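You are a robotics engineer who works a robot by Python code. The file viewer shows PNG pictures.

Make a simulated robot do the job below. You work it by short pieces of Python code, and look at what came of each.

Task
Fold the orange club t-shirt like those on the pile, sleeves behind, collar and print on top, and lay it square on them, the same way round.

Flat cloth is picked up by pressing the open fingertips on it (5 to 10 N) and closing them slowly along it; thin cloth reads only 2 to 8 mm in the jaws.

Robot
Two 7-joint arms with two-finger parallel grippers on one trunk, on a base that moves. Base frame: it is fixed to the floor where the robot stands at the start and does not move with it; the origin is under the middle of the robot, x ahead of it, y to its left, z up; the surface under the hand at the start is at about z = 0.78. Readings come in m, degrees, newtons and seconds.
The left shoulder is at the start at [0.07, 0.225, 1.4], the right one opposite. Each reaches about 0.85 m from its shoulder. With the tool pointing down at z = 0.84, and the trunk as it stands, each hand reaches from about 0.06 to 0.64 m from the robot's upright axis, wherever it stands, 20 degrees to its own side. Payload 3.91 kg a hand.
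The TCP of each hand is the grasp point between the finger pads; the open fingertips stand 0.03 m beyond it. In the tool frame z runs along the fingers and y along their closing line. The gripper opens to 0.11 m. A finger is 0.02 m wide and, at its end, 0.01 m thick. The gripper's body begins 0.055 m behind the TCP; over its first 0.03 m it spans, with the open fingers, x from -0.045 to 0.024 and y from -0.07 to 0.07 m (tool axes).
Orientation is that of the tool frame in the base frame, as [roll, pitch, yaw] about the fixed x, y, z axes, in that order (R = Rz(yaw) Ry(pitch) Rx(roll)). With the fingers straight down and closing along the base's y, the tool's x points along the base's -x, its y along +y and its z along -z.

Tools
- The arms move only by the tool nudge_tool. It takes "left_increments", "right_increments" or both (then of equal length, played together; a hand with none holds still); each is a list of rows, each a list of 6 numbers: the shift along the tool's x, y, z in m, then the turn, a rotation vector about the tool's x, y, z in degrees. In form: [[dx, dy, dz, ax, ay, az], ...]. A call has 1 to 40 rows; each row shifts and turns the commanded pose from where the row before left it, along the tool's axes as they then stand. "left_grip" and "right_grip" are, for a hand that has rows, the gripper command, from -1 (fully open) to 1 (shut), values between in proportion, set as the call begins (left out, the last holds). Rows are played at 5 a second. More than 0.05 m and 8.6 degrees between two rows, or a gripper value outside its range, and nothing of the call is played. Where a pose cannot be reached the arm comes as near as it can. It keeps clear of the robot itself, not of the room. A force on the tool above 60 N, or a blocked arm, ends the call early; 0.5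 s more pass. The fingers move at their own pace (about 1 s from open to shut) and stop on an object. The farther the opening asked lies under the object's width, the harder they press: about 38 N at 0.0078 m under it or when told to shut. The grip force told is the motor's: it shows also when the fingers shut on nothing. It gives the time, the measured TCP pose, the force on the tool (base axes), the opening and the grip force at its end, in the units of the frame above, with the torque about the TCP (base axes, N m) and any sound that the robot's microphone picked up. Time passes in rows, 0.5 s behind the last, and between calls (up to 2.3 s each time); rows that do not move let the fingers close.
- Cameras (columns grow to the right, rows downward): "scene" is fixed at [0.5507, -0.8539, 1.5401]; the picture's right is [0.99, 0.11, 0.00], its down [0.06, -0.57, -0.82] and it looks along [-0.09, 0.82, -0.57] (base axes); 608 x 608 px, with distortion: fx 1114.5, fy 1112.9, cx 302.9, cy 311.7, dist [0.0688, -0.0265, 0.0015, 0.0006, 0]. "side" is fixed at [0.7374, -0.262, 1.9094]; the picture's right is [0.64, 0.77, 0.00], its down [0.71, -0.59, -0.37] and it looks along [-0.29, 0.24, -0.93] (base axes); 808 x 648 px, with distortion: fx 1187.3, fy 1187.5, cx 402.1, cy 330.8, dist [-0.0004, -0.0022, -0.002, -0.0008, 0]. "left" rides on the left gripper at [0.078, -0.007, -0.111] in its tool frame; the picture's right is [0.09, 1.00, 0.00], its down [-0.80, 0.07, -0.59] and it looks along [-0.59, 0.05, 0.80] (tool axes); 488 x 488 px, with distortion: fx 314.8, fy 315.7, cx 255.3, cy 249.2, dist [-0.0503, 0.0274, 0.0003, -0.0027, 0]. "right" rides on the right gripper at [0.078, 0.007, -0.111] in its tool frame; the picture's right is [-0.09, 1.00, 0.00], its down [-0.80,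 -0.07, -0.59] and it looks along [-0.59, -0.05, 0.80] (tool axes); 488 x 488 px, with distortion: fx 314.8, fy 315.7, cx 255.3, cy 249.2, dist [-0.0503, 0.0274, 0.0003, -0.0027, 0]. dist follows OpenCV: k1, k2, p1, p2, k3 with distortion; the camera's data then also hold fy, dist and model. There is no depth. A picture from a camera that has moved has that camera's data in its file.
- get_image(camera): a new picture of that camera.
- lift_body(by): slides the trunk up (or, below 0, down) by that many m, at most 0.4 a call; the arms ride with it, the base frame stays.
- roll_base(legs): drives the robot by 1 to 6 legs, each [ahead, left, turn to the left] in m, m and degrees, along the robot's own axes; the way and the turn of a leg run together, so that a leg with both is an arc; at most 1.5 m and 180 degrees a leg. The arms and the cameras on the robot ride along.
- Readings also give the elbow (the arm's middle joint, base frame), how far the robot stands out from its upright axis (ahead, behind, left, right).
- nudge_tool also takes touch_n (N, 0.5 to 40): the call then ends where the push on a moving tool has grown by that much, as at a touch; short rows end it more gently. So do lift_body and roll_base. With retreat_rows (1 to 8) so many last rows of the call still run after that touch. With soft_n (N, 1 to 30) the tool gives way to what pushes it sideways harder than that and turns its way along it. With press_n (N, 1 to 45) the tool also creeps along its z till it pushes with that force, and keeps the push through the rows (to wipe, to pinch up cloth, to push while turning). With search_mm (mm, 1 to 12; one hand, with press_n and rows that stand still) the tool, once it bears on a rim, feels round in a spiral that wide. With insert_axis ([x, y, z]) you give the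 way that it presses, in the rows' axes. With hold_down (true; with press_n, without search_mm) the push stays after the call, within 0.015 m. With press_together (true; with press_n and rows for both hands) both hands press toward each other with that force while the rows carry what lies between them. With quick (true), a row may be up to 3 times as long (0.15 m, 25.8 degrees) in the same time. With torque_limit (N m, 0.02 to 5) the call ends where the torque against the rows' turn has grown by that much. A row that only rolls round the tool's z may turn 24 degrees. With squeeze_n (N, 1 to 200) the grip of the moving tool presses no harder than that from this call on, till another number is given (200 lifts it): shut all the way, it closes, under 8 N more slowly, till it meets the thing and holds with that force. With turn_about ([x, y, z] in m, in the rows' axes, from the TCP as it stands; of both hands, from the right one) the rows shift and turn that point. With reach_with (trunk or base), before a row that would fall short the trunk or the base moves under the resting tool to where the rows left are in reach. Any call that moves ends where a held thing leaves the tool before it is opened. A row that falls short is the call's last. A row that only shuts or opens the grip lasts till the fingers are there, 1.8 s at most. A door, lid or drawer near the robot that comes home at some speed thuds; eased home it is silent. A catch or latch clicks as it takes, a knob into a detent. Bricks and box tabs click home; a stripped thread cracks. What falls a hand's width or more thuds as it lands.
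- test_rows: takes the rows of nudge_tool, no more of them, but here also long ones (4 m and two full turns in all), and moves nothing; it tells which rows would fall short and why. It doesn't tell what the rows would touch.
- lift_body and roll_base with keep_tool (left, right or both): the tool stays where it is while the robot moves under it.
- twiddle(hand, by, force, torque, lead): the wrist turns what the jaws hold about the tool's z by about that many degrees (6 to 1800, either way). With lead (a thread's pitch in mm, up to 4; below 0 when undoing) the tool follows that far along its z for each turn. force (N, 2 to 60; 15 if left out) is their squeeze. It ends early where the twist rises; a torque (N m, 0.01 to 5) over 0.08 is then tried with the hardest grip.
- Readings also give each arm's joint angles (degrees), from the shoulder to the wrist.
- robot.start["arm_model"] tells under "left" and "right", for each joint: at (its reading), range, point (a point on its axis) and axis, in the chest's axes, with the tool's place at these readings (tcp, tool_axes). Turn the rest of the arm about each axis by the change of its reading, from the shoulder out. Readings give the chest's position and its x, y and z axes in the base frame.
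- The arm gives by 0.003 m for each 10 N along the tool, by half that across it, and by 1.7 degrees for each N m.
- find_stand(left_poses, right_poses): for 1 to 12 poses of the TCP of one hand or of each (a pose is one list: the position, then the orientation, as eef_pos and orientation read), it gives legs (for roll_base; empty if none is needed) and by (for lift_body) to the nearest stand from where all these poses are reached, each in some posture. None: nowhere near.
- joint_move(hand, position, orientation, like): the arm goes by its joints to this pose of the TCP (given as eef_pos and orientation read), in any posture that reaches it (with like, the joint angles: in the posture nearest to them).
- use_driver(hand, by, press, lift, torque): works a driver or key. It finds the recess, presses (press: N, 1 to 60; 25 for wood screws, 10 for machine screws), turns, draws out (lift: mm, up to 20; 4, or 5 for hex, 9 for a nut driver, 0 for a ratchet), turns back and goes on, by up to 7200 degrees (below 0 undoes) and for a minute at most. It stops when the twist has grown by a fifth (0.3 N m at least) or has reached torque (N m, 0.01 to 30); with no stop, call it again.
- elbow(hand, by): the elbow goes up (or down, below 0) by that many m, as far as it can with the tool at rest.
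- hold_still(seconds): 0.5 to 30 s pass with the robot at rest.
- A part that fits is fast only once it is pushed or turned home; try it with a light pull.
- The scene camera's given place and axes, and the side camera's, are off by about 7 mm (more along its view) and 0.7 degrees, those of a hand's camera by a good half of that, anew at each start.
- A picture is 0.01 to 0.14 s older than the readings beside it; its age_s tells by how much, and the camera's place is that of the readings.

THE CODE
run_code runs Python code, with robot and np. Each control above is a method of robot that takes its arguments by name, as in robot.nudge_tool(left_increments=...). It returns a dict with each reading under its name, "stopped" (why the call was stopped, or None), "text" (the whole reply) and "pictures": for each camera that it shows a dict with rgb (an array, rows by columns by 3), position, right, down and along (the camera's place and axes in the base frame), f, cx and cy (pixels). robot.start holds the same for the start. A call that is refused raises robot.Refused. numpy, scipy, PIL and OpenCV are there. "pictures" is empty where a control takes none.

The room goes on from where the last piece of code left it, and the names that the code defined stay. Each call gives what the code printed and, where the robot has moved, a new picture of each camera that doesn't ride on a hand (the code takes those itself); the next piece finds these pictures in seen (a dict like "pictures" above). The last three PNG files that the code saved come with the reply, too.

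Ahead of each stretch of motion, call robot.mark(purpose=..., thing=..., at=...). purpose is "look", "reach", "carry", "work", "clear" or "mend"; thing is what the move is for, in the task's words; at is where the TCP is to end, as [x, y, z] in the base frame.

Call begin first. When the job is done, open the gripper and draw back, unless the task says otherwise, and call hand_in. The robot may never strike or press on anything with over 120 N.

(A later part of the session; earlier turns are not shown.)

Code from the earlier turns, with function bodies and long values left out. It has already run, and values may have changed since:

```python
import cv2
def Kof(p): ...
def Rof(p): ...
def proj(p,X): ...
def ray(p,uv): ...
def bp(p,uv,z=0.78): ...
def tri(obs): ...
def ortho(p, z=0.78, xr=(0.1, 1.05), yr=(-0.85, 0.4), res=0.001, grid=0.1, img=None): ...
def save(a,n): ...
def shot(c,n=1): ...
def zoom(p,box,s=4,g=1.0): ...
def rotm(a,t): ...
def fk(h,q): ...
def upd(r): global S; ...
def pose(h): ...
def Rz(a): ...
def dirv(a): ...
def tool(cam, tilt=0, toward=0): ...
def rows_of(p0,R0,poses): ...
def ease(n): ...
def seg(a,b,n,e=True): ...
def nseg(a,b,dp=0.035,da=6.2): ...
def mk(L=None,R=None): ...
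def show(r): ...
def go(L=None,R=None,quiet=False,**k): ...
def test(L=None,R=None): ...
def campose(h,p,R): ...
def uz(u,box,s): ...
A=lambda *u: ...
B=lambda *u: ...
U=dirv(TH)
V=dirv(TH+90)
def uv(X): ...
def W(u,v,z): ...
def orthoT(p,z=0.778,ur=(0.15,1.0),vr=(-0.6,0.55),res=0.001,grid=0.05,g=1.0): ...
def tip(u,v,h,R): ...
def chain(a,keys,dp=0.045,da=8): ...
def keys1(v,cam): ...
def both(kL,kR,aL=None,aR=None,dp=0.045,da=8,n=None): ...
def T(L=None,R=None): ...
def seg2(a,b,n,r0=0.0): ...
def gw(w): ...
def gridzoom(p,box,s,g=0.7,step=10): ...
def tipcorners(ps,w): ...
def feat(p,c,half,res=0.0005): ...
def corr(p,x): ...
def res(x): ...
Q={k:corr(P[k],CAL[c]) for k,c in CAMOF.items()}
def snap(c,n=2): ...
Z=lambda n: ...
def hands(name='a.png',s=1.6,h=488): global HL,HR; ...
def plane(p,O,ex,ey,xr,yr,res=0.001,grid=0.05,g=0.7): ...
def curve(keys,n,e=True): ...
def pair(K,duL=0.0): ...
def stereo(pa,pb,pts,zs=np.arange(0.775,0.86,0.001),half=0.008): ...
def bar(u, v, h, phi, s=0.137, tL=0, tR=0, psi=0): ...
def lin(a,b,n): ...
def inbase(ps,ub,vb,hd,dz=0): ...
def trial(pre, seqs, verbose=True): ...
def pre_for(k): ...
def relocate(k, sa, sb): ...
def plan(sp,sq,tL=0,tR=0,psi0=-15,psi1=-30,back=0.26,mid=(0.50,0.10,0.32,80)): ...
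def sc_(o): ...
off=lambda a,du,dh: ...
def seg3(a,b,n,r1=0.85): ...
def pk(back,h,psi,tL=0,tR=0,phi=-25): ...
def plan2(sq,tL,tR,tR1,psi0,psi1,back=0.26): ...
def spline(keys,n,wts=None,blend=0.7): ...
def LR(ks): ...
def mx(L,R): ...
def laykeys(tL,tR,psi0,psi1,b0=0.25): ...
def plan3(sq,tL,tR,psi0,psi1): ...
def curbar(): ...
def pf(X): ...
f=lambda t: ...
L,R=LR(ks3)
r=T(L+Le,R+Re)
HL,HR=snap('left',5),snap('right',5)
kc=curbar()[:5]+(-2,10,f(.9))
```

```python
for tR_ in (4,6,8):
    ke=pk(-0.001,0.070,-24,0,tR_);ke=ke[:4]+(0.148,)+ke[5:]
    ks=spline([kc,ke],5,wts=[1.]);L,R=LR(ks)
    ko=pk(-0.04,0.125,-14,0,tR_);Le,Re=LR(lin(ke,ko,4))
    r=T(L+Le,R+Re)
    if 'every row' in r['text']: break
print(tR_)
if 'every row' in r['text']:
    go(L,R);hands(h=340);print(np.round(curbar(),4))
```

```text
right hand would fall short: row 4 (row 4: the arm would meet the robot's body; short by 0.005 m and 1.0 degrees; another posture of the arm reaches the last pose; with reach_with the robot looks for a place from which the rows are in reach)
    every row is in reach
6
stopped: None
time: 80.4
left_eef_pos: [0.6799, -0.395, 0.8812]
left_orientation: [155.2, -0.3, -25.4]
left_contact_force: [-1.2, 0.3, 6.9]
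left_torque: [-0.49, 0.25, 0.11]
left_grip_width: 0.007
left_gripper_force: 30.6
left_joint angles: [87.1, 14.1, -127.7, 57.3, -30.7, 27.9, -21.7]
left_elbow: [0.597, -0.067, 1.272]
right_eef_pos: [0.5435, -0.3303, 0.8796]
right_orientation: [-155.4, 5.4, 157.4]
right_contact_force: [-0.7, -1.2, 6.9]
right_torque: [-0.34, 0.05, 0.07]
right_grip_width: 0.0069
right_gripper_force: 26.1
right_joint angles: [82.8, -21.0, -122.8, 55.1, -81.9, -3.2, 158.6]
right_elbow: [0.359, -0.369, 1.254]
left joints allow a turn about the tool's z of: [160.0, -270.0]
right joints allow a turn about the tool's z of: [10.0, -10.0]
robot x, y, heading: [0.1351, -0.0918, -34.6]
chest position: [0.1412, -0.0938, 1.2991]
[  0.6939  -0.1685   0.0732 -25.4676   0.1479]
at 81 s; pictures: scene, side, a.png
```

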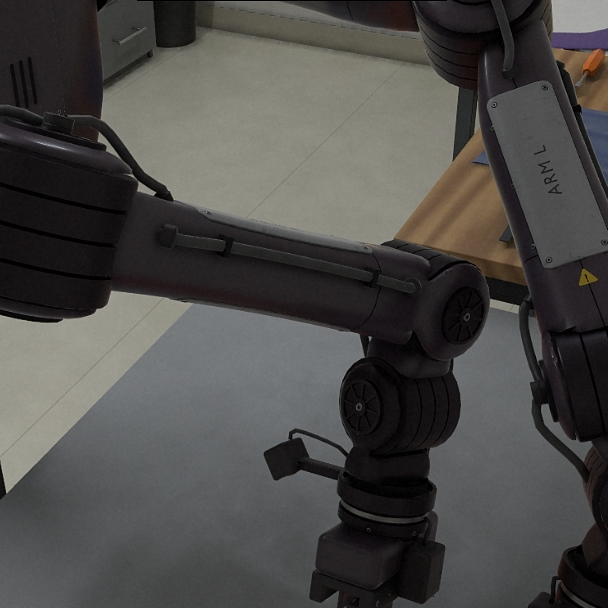

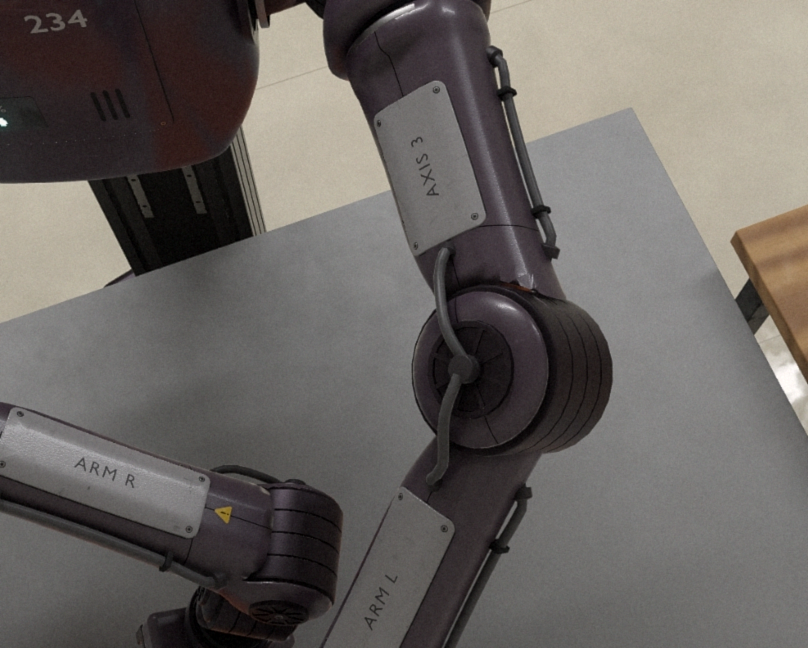

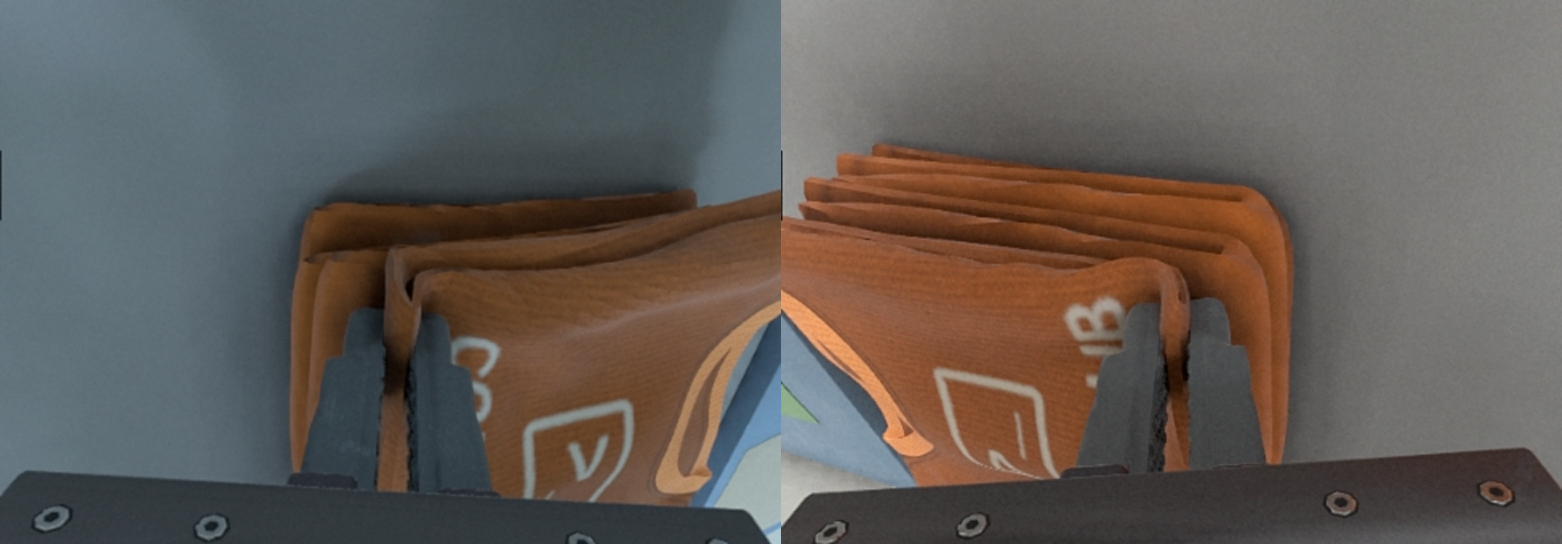

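```python
kc=curbar()[:5]+(0,6,-24)
def pk2(back,h,psi,tR=6): k=pk(back,h,psi,0,tR);return k[:4]+(0.148,)+k[5:]
ks=[pk2(0.0,0.079,-23.5),pk2(0,0.080,-23),pk2(0,0.081,-22.5),pk2(-0.004,0.087,-21.5),pk2(-0.014,0.100,-19),pk2(-0.026,0.118,-16),pk2(-0.034,0.138,-13),pk2(-0.036,0.158,-11),pk2(-0.034,0.175,-10)]
L,R=LR(ks);print(mx(L,R));r=T(L,R)
if 'every row' in r['text']:
    robot.mark(purpose='clear',thing='orange club t-shirt on the pile',at=L[-1][0].tolist())
    go(L,R,left_grip=gw(0.042),right_grip=gw(0.042));hands(h=340);print(np.round(curbar(),4))
    save(np.hstack([orthoT(c,0.85,(0.53,0.87),(-0.45,-0.08),0.0005,g=0.8) for c in (HL,HR)]),'b.png')
```

```text
(np.float64(0.0214), np.float64(3.0))
    every row is in reach
stopped: None
time: 82.8
left_eef_pos: [0.6927, -0.3686, 0.9818]
left_orientation: [170.7, 0.2, -24.8]
left_contact_force: [1.2, 1.7, 0.4]
left_torque: [-0.22, 0.23, -0.13]
left_grip_width: 0.042
left_gripper_force: 0.0
left_joint angles: [101.4, 12.2, -126.4, 63.4, -54.1, 28.5, -22.4]
left_elbow: [0.59, -0.074, 1.346]
right_eef_pos: [0.5546, -0.305, 0.9823]
right_orientation: [-170.4, 5.7, 156.2]
right_contact_force: [0.2, 1.4, 0.8]
right_torque: [-0.13, 0.15, -0.01]
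right_grip_width: 0.0419
right_gripper_force: 0.0
right_joint angles: [100.1, -8.7, -113.2, 78.4, -75.6, 6.6, 166.0]
right_elbow: [0.341, -0.429, 1.343]
left joints allow a turn about the tool's z of: [160.0, -220.0]
right joints allow a turn about the tool's z of: [10.0, -140.0]
robot x, y, heading: [0.1351, -0.0917, -34.6]
chest position: [0.1423, -0.0941, 1.2991]
[  0.6981  -0.1326   0.1725 -24.6867   0.1489]
at 83 s; pictures: scene, side, a.png, b.png
```

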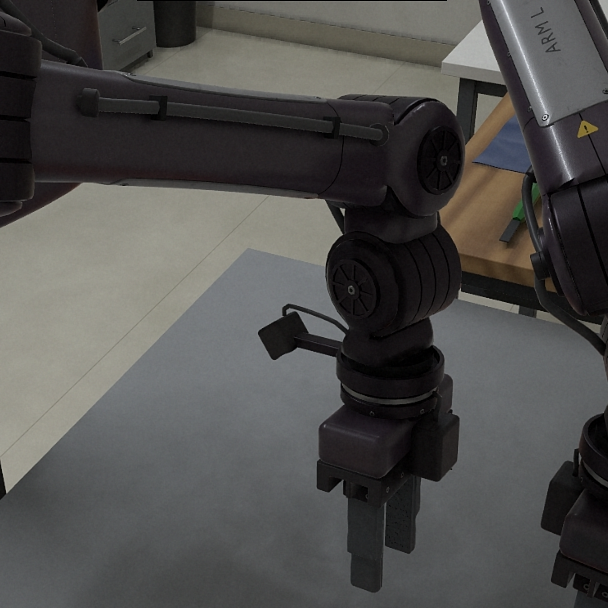

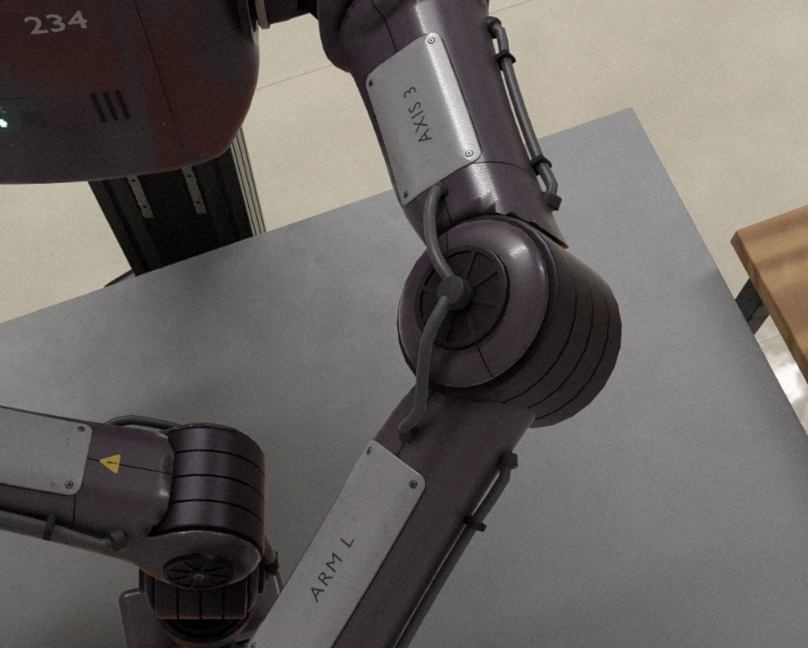

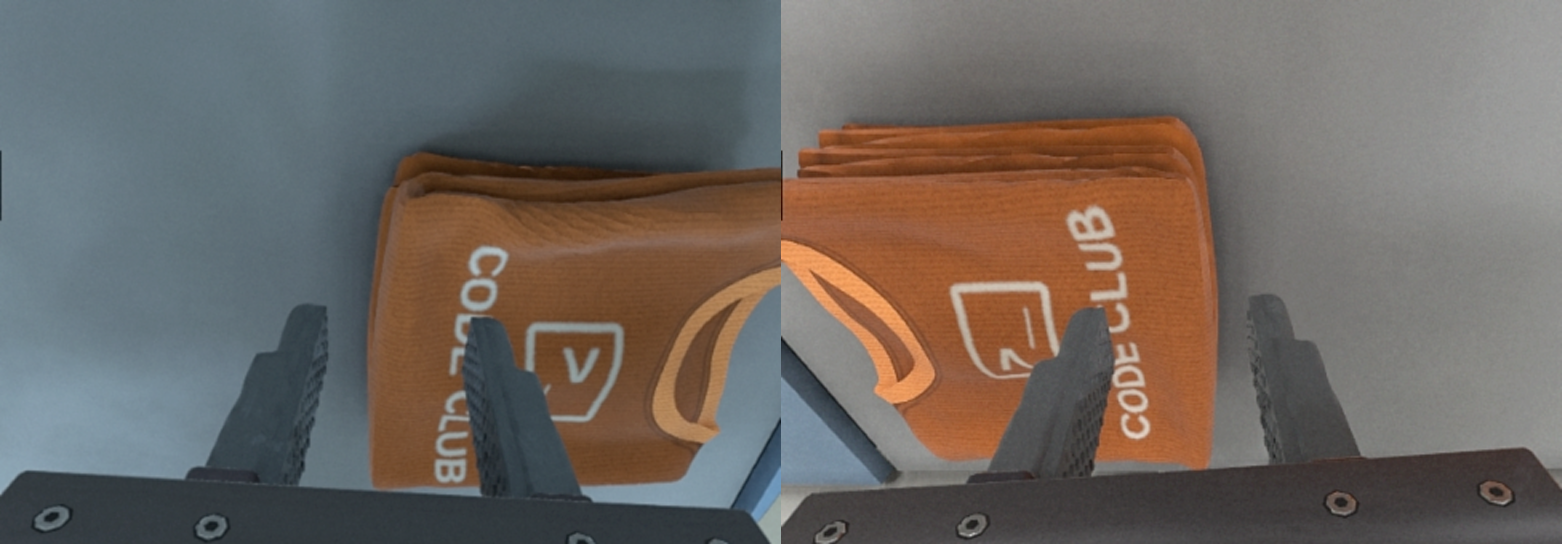

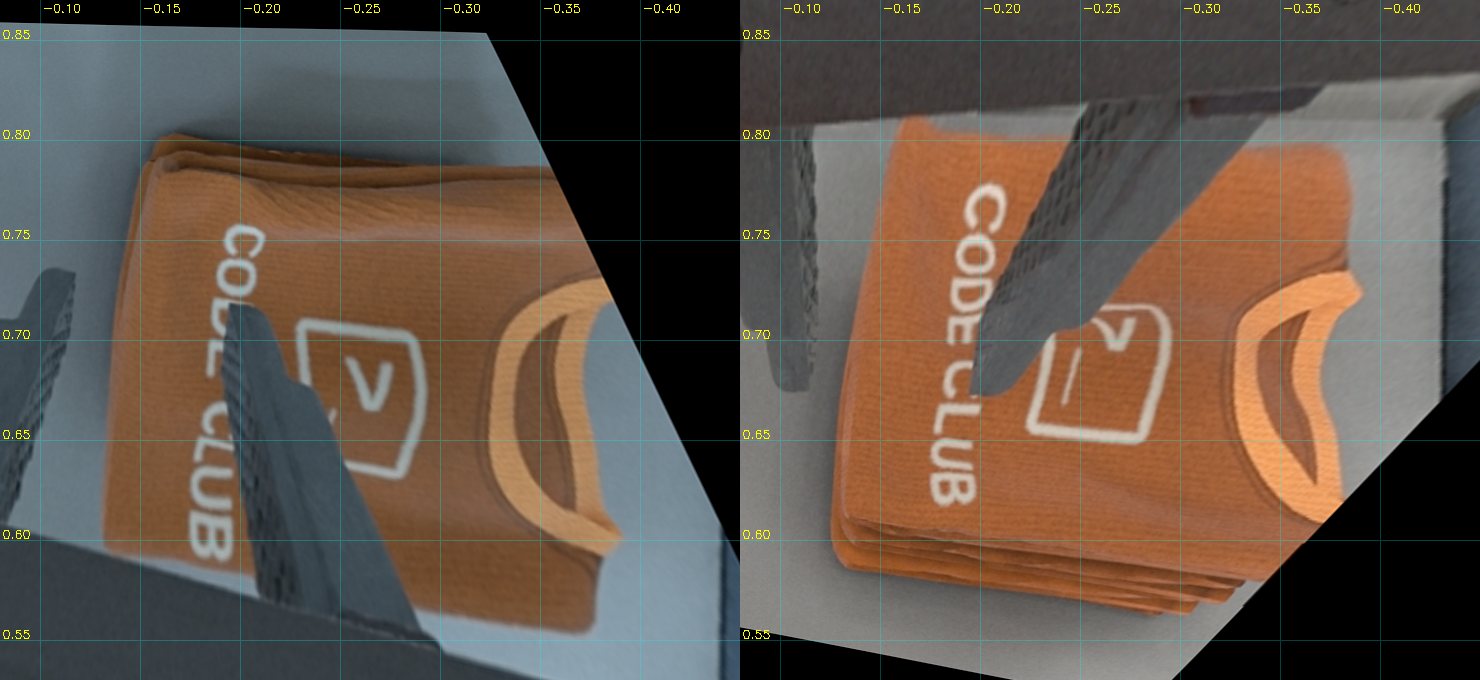

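```python
HL,HR=snap('left',6),snap('right',6);Q['l5'],Q['r5']=HL,HR
def stereo2(pa,pb,pts,zs,half=0.01):
    g=np.arange(-half,half+1e-6,0.001);GU,GV=np.meshgrid(g,g);out=[]
    fx=lambda p:cv2.GaussianBlur(p['rgb'].astype(np.float32).mean(-1),(0,0),0.7)
    ia,ib=fx(pa),fx(pb)
    for (u,v) in pts:
        best=(-2,0)
        for z in zs:
            X=(u+GU)[...,None]*U+(v+GV)[...,None]*V+np.array([0,0,z])
            a=proj(pa,X).astype(np.float32);b=proj(pb,X).astype(np.float32)
            a=cv2.remap(ia,a[...,0],a[...,1],1).ravel();b=cv2.remap(ib,b[...,0],b[...,1],1).ravel()
            if a.std()<1e-3 or b.std()<1e-3: continue
            c=np.corrcoef(a,b)[0,1]
            if c>best[0]: best=(c,z)
        out.append(f'({u:.3f},{v:.3f}) z={best[1]:.3f} c={best[0]:.2f}')
    return '\n'.join(out)
print(stereo2(HL,HR,[(0.765,-0.2),(0.745,-0.2),(0.63,-0.186),(0.615,-0.186),(0.65,-0.18),(0.645,-0.28),(0.68,-0.29),(0.71,-0.287),(0.685,-0.265),(0.68,-0.33),(0.72,-0.35),(0.63,-0.345),(0.675,-0.365)],np.arange(0.83,0.89,0.001)))
save(np.hstack([gridzoom(HL,(208,80,488,320),2.8,0.7,20),gridzoom(HR,(0,60,280,300),2.8,0.7,20)]),'a.png')
```

```text
(0.765,-0.200) z=0.863 c=0.82
(0.745,-0.200) z=0.874 c=0.76
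(0.630,-0.186) z=0.864 c=0.64
(0.615,-0.186) z=0.868 c=0.51
(0.650,-0.180) z=0.861 c=0.61
(0.645,-0.280) z=0.867 c=0.90
(0.680,-0.290) z=0.862 c=0.82
(0.710,-0.287) z=0.861 c=0.88
(0.685,-0.265) z=0.871 c=0.66
(0.680,-0.330) z=0.859 c=0.96
(0.720,-0.350) z=0.853 c=0.93
(0.630,-0.345) z=0.861 c=0.82
(0.675,-0.365) z=0.848 c=0.92
at 83 s; pictures: a.png
```

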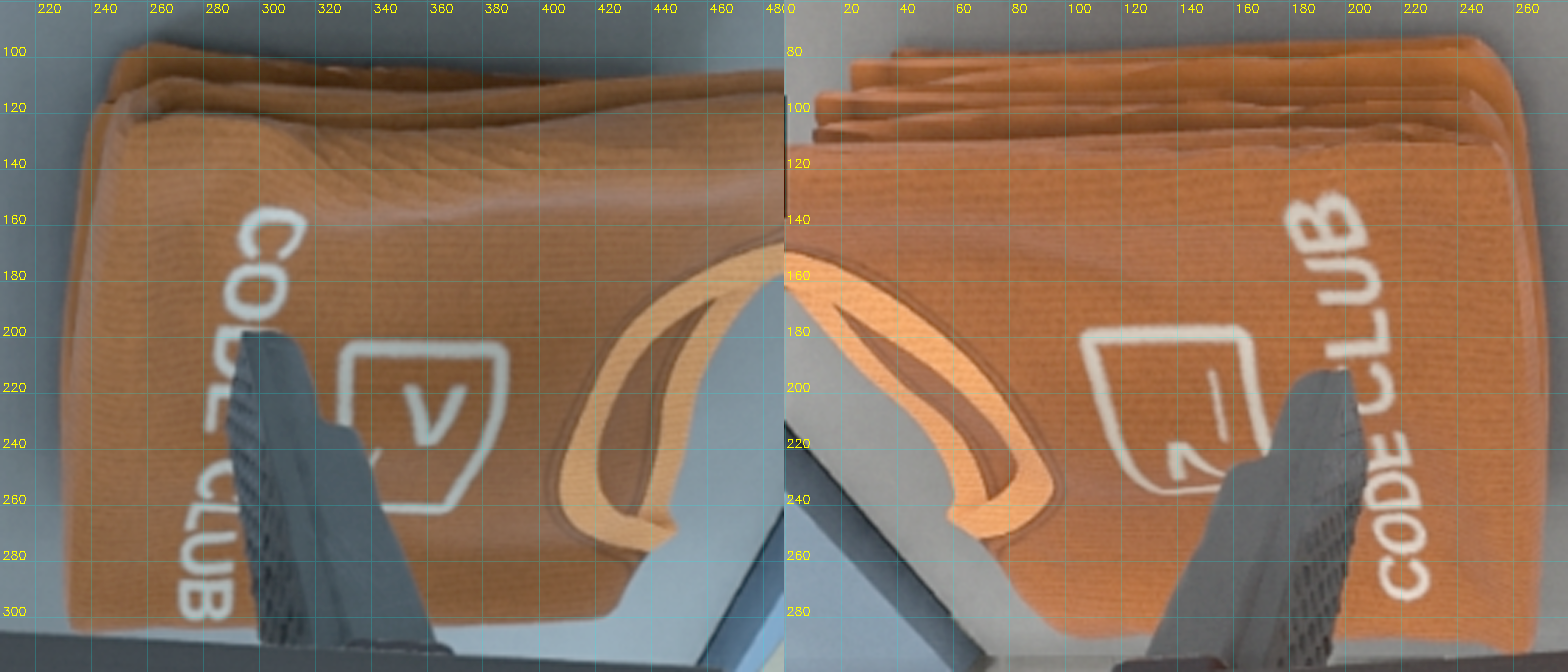

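```python
bR=(np.array([0.44,-0.395,1.09]),tool(164,12,-28));bL=(W(0.60,0.10,1.07),tool(25))
pl=np.array([W(0.603,-0.14,0.86),W(0.578,-0.35,0.86),W(0.771,-0.375,0.86),W(0.79,-0.16,0.86)])
print(proj(campose('right',*bR),pl).round())
L,R=seg(pose('left'),bL,12),seg(pose('right'),bR,12);print(mx(L,R));r=T(L,R)
if 'every row' in r['text']:
    robot.mark(purpose='clear',thing='orange club t-shirt on the pile',at=bR[0].tolist())
    go(L,R,left_grip=-1,right_grip=-1,squeeze_n=200)
    HR=snap('right',8);Q['r6']=HR
    save(zoom(HR,(60,10,420,290),3.5,0.85),'a.png')
    save(np.hstack([orthoT(Q['r1'],0.833,(0.53,0.87),(-0.45,-0.08),0.0005),orthoT(HR,0.853,(0.53,0.87),(-0.45,-0.08),0.0005)]),'b.png')
```

```text
[[356. 121.]
 [155. 106.]
 [176. 236.]
 [321. 242.]]
(np.float64(0.0325), np.float64(5.38))
    every row is in reach
stopped: None
time: 86.3
left_eef_pos: [0.6008, -0.0896, 1.069]
left_orientation: [179.9, 0.1, 24.8]
left_contact_force: [-0.5, 2.2, -0.5]
left_torque: [-0.15, 0.09, 0.0]
left_grip_width: 0.1098
left_gripper_force: 0.1
left_joint angles: [123.3, 64.2, -120.6, 126.9, -81.4, 10.9, 29.3]
left_elbow: [0.577, 0.197, 1.372]
right_eef_pos: [0.44, -0.3948, 1.0902]
right_orientation: [-177.3, 11.8, 164.3]
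right_contact_force: [1.6, -0.8, 1.3]
right_torque: [0.15, 0.29, -0.01]
right_grip_width: 0.1098
right_gripper_force: 0.1
right_joint angles: [117.6, 29.7, -108.9, 121.3, -72.4, 5.7, 161.7]
right_elbow: [0.19, -0.563, 1.419]
left joints allow a turn about the tool's z of: [200.0, -140.0]
right joints allow a turn about the tool's z of: [10.0, -350.0]
robot x, y, heading: [0.1351, -0.0917, -34.6]
chest position: [0.1412, -0.093, 1.2997]
at 86 s; pictures: scene, side, a.png, b.png
```

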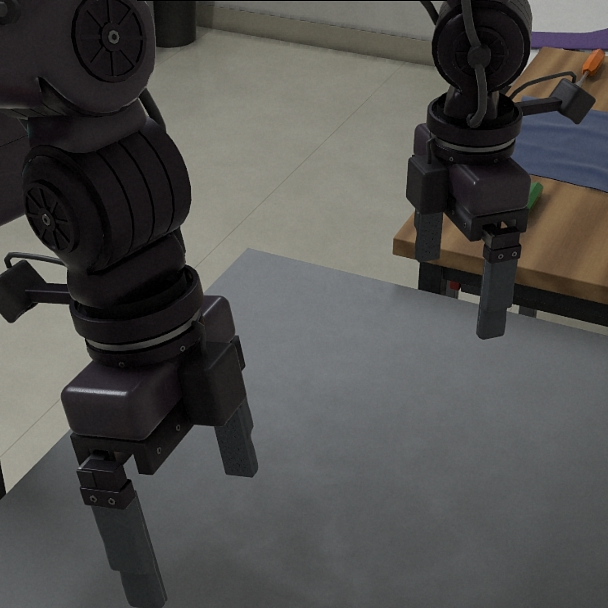

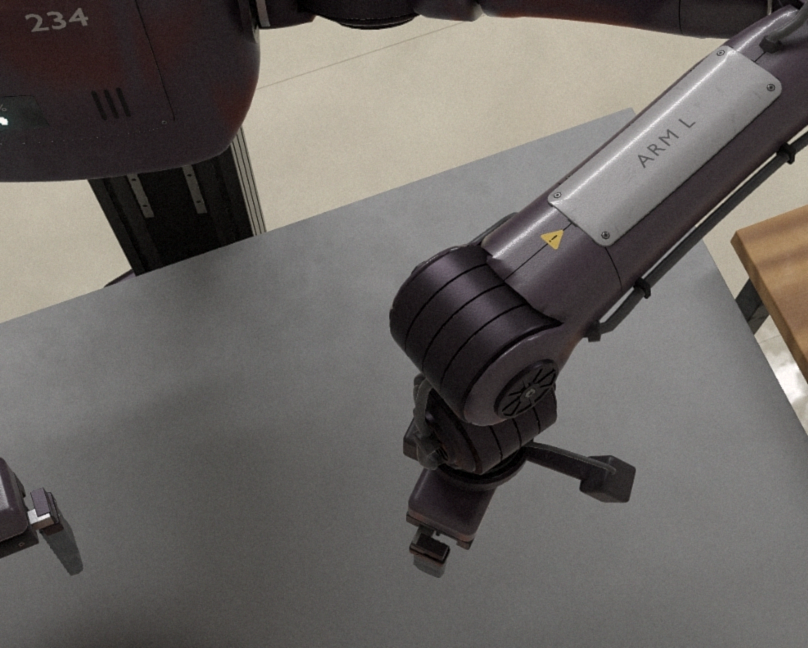

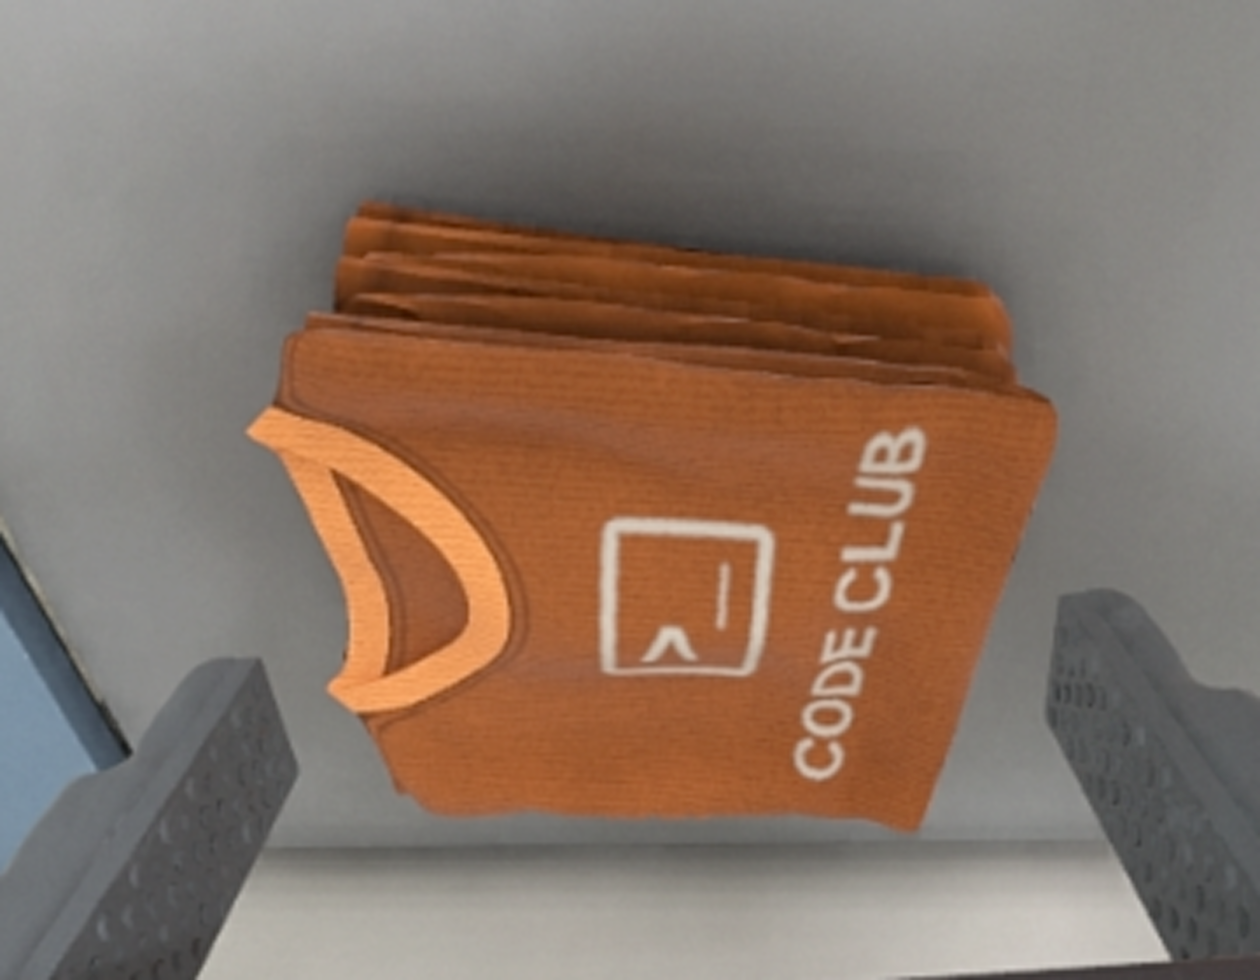

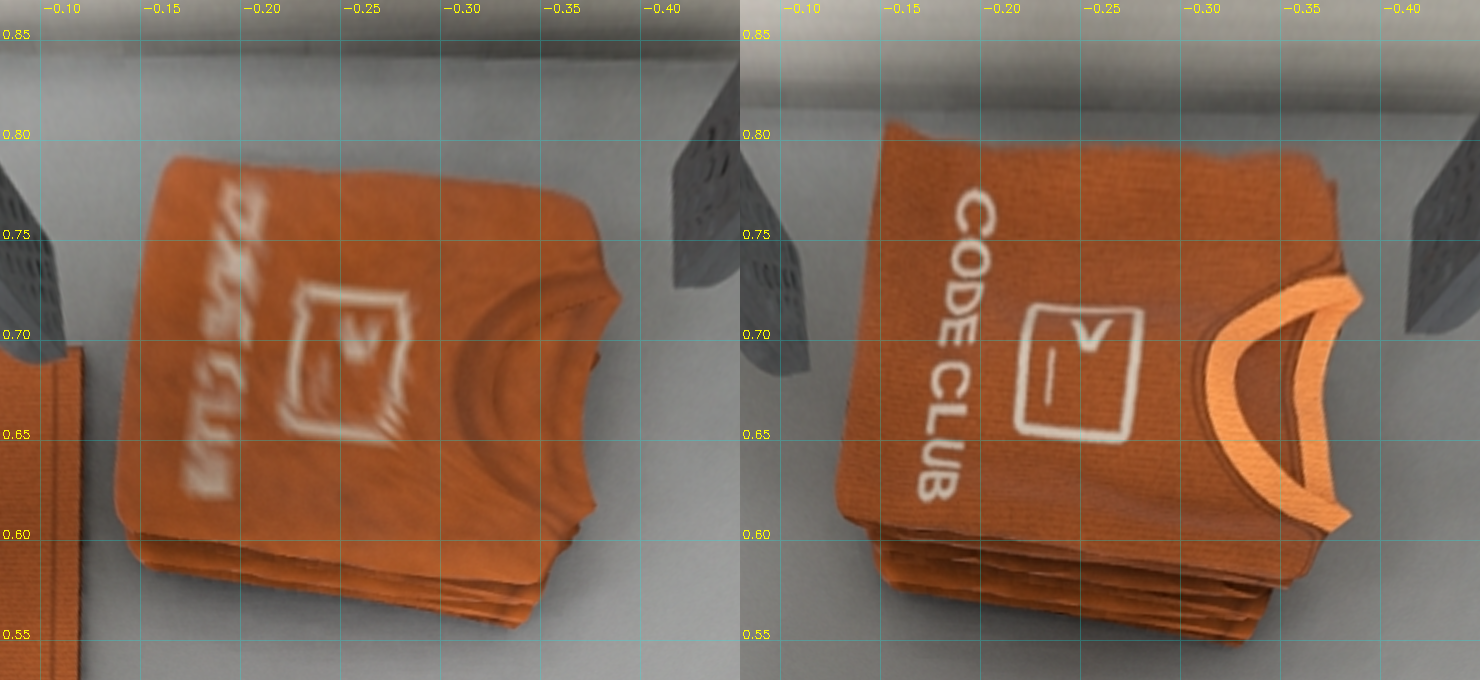

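```python
C=lambda *u: uz(u,(60,10),3.5)
print('pile bottom corner before',uv(bp(Q['r1'],B(438,152),0.784)).round(4),'after',uv(bp(HR,C(365,203),0.784)).round(4))
for n,a_,b_ in [('neck near',(447,271),C(248,431)),('shoulder near',(422,299),C(288,338)),('fold near',(232,305),C(1050,400)),('fold far',(256,118),C(918,830))]:
    X,e=tri([(Q['l5'],a_),(HR,b_)]);print(n,pf(X),e)
X,e=tri([(Q['r5'],(58,243)),(HR,C(329,688))]);print('neck far',pf(X),e)
```

```text
pile bottom corner before [ 0.5683 -0.3498] after [ 0.5689 -0.3505]
neck near [ 0.2229 -0.0588  0.0784] [array([1.2, 0. ]), array([ 0.9, -0.6])]
shoulder near [ 0.2009 -0.0939  0.0868] [array([1.5, 0. ]), array([ 1.4, -0.9])]
fold near [-0.0241 -0.0902  0.0804] [array([ 1.4, -0.6]), array([ 1.6, -0.2])]
fold far [-0.0212  0.0964  0.0882] [array([-2.9,  1. ]), array([-1.4,  0.4])]
neck far [0.2202 0.0562 0.068 ] [array([0. , 0.6]), array([-0. , -0.5])]
at 86 s; pictures: none, as the robot has not moved
```

Request:
hand_in()

```text
Handed in.
```

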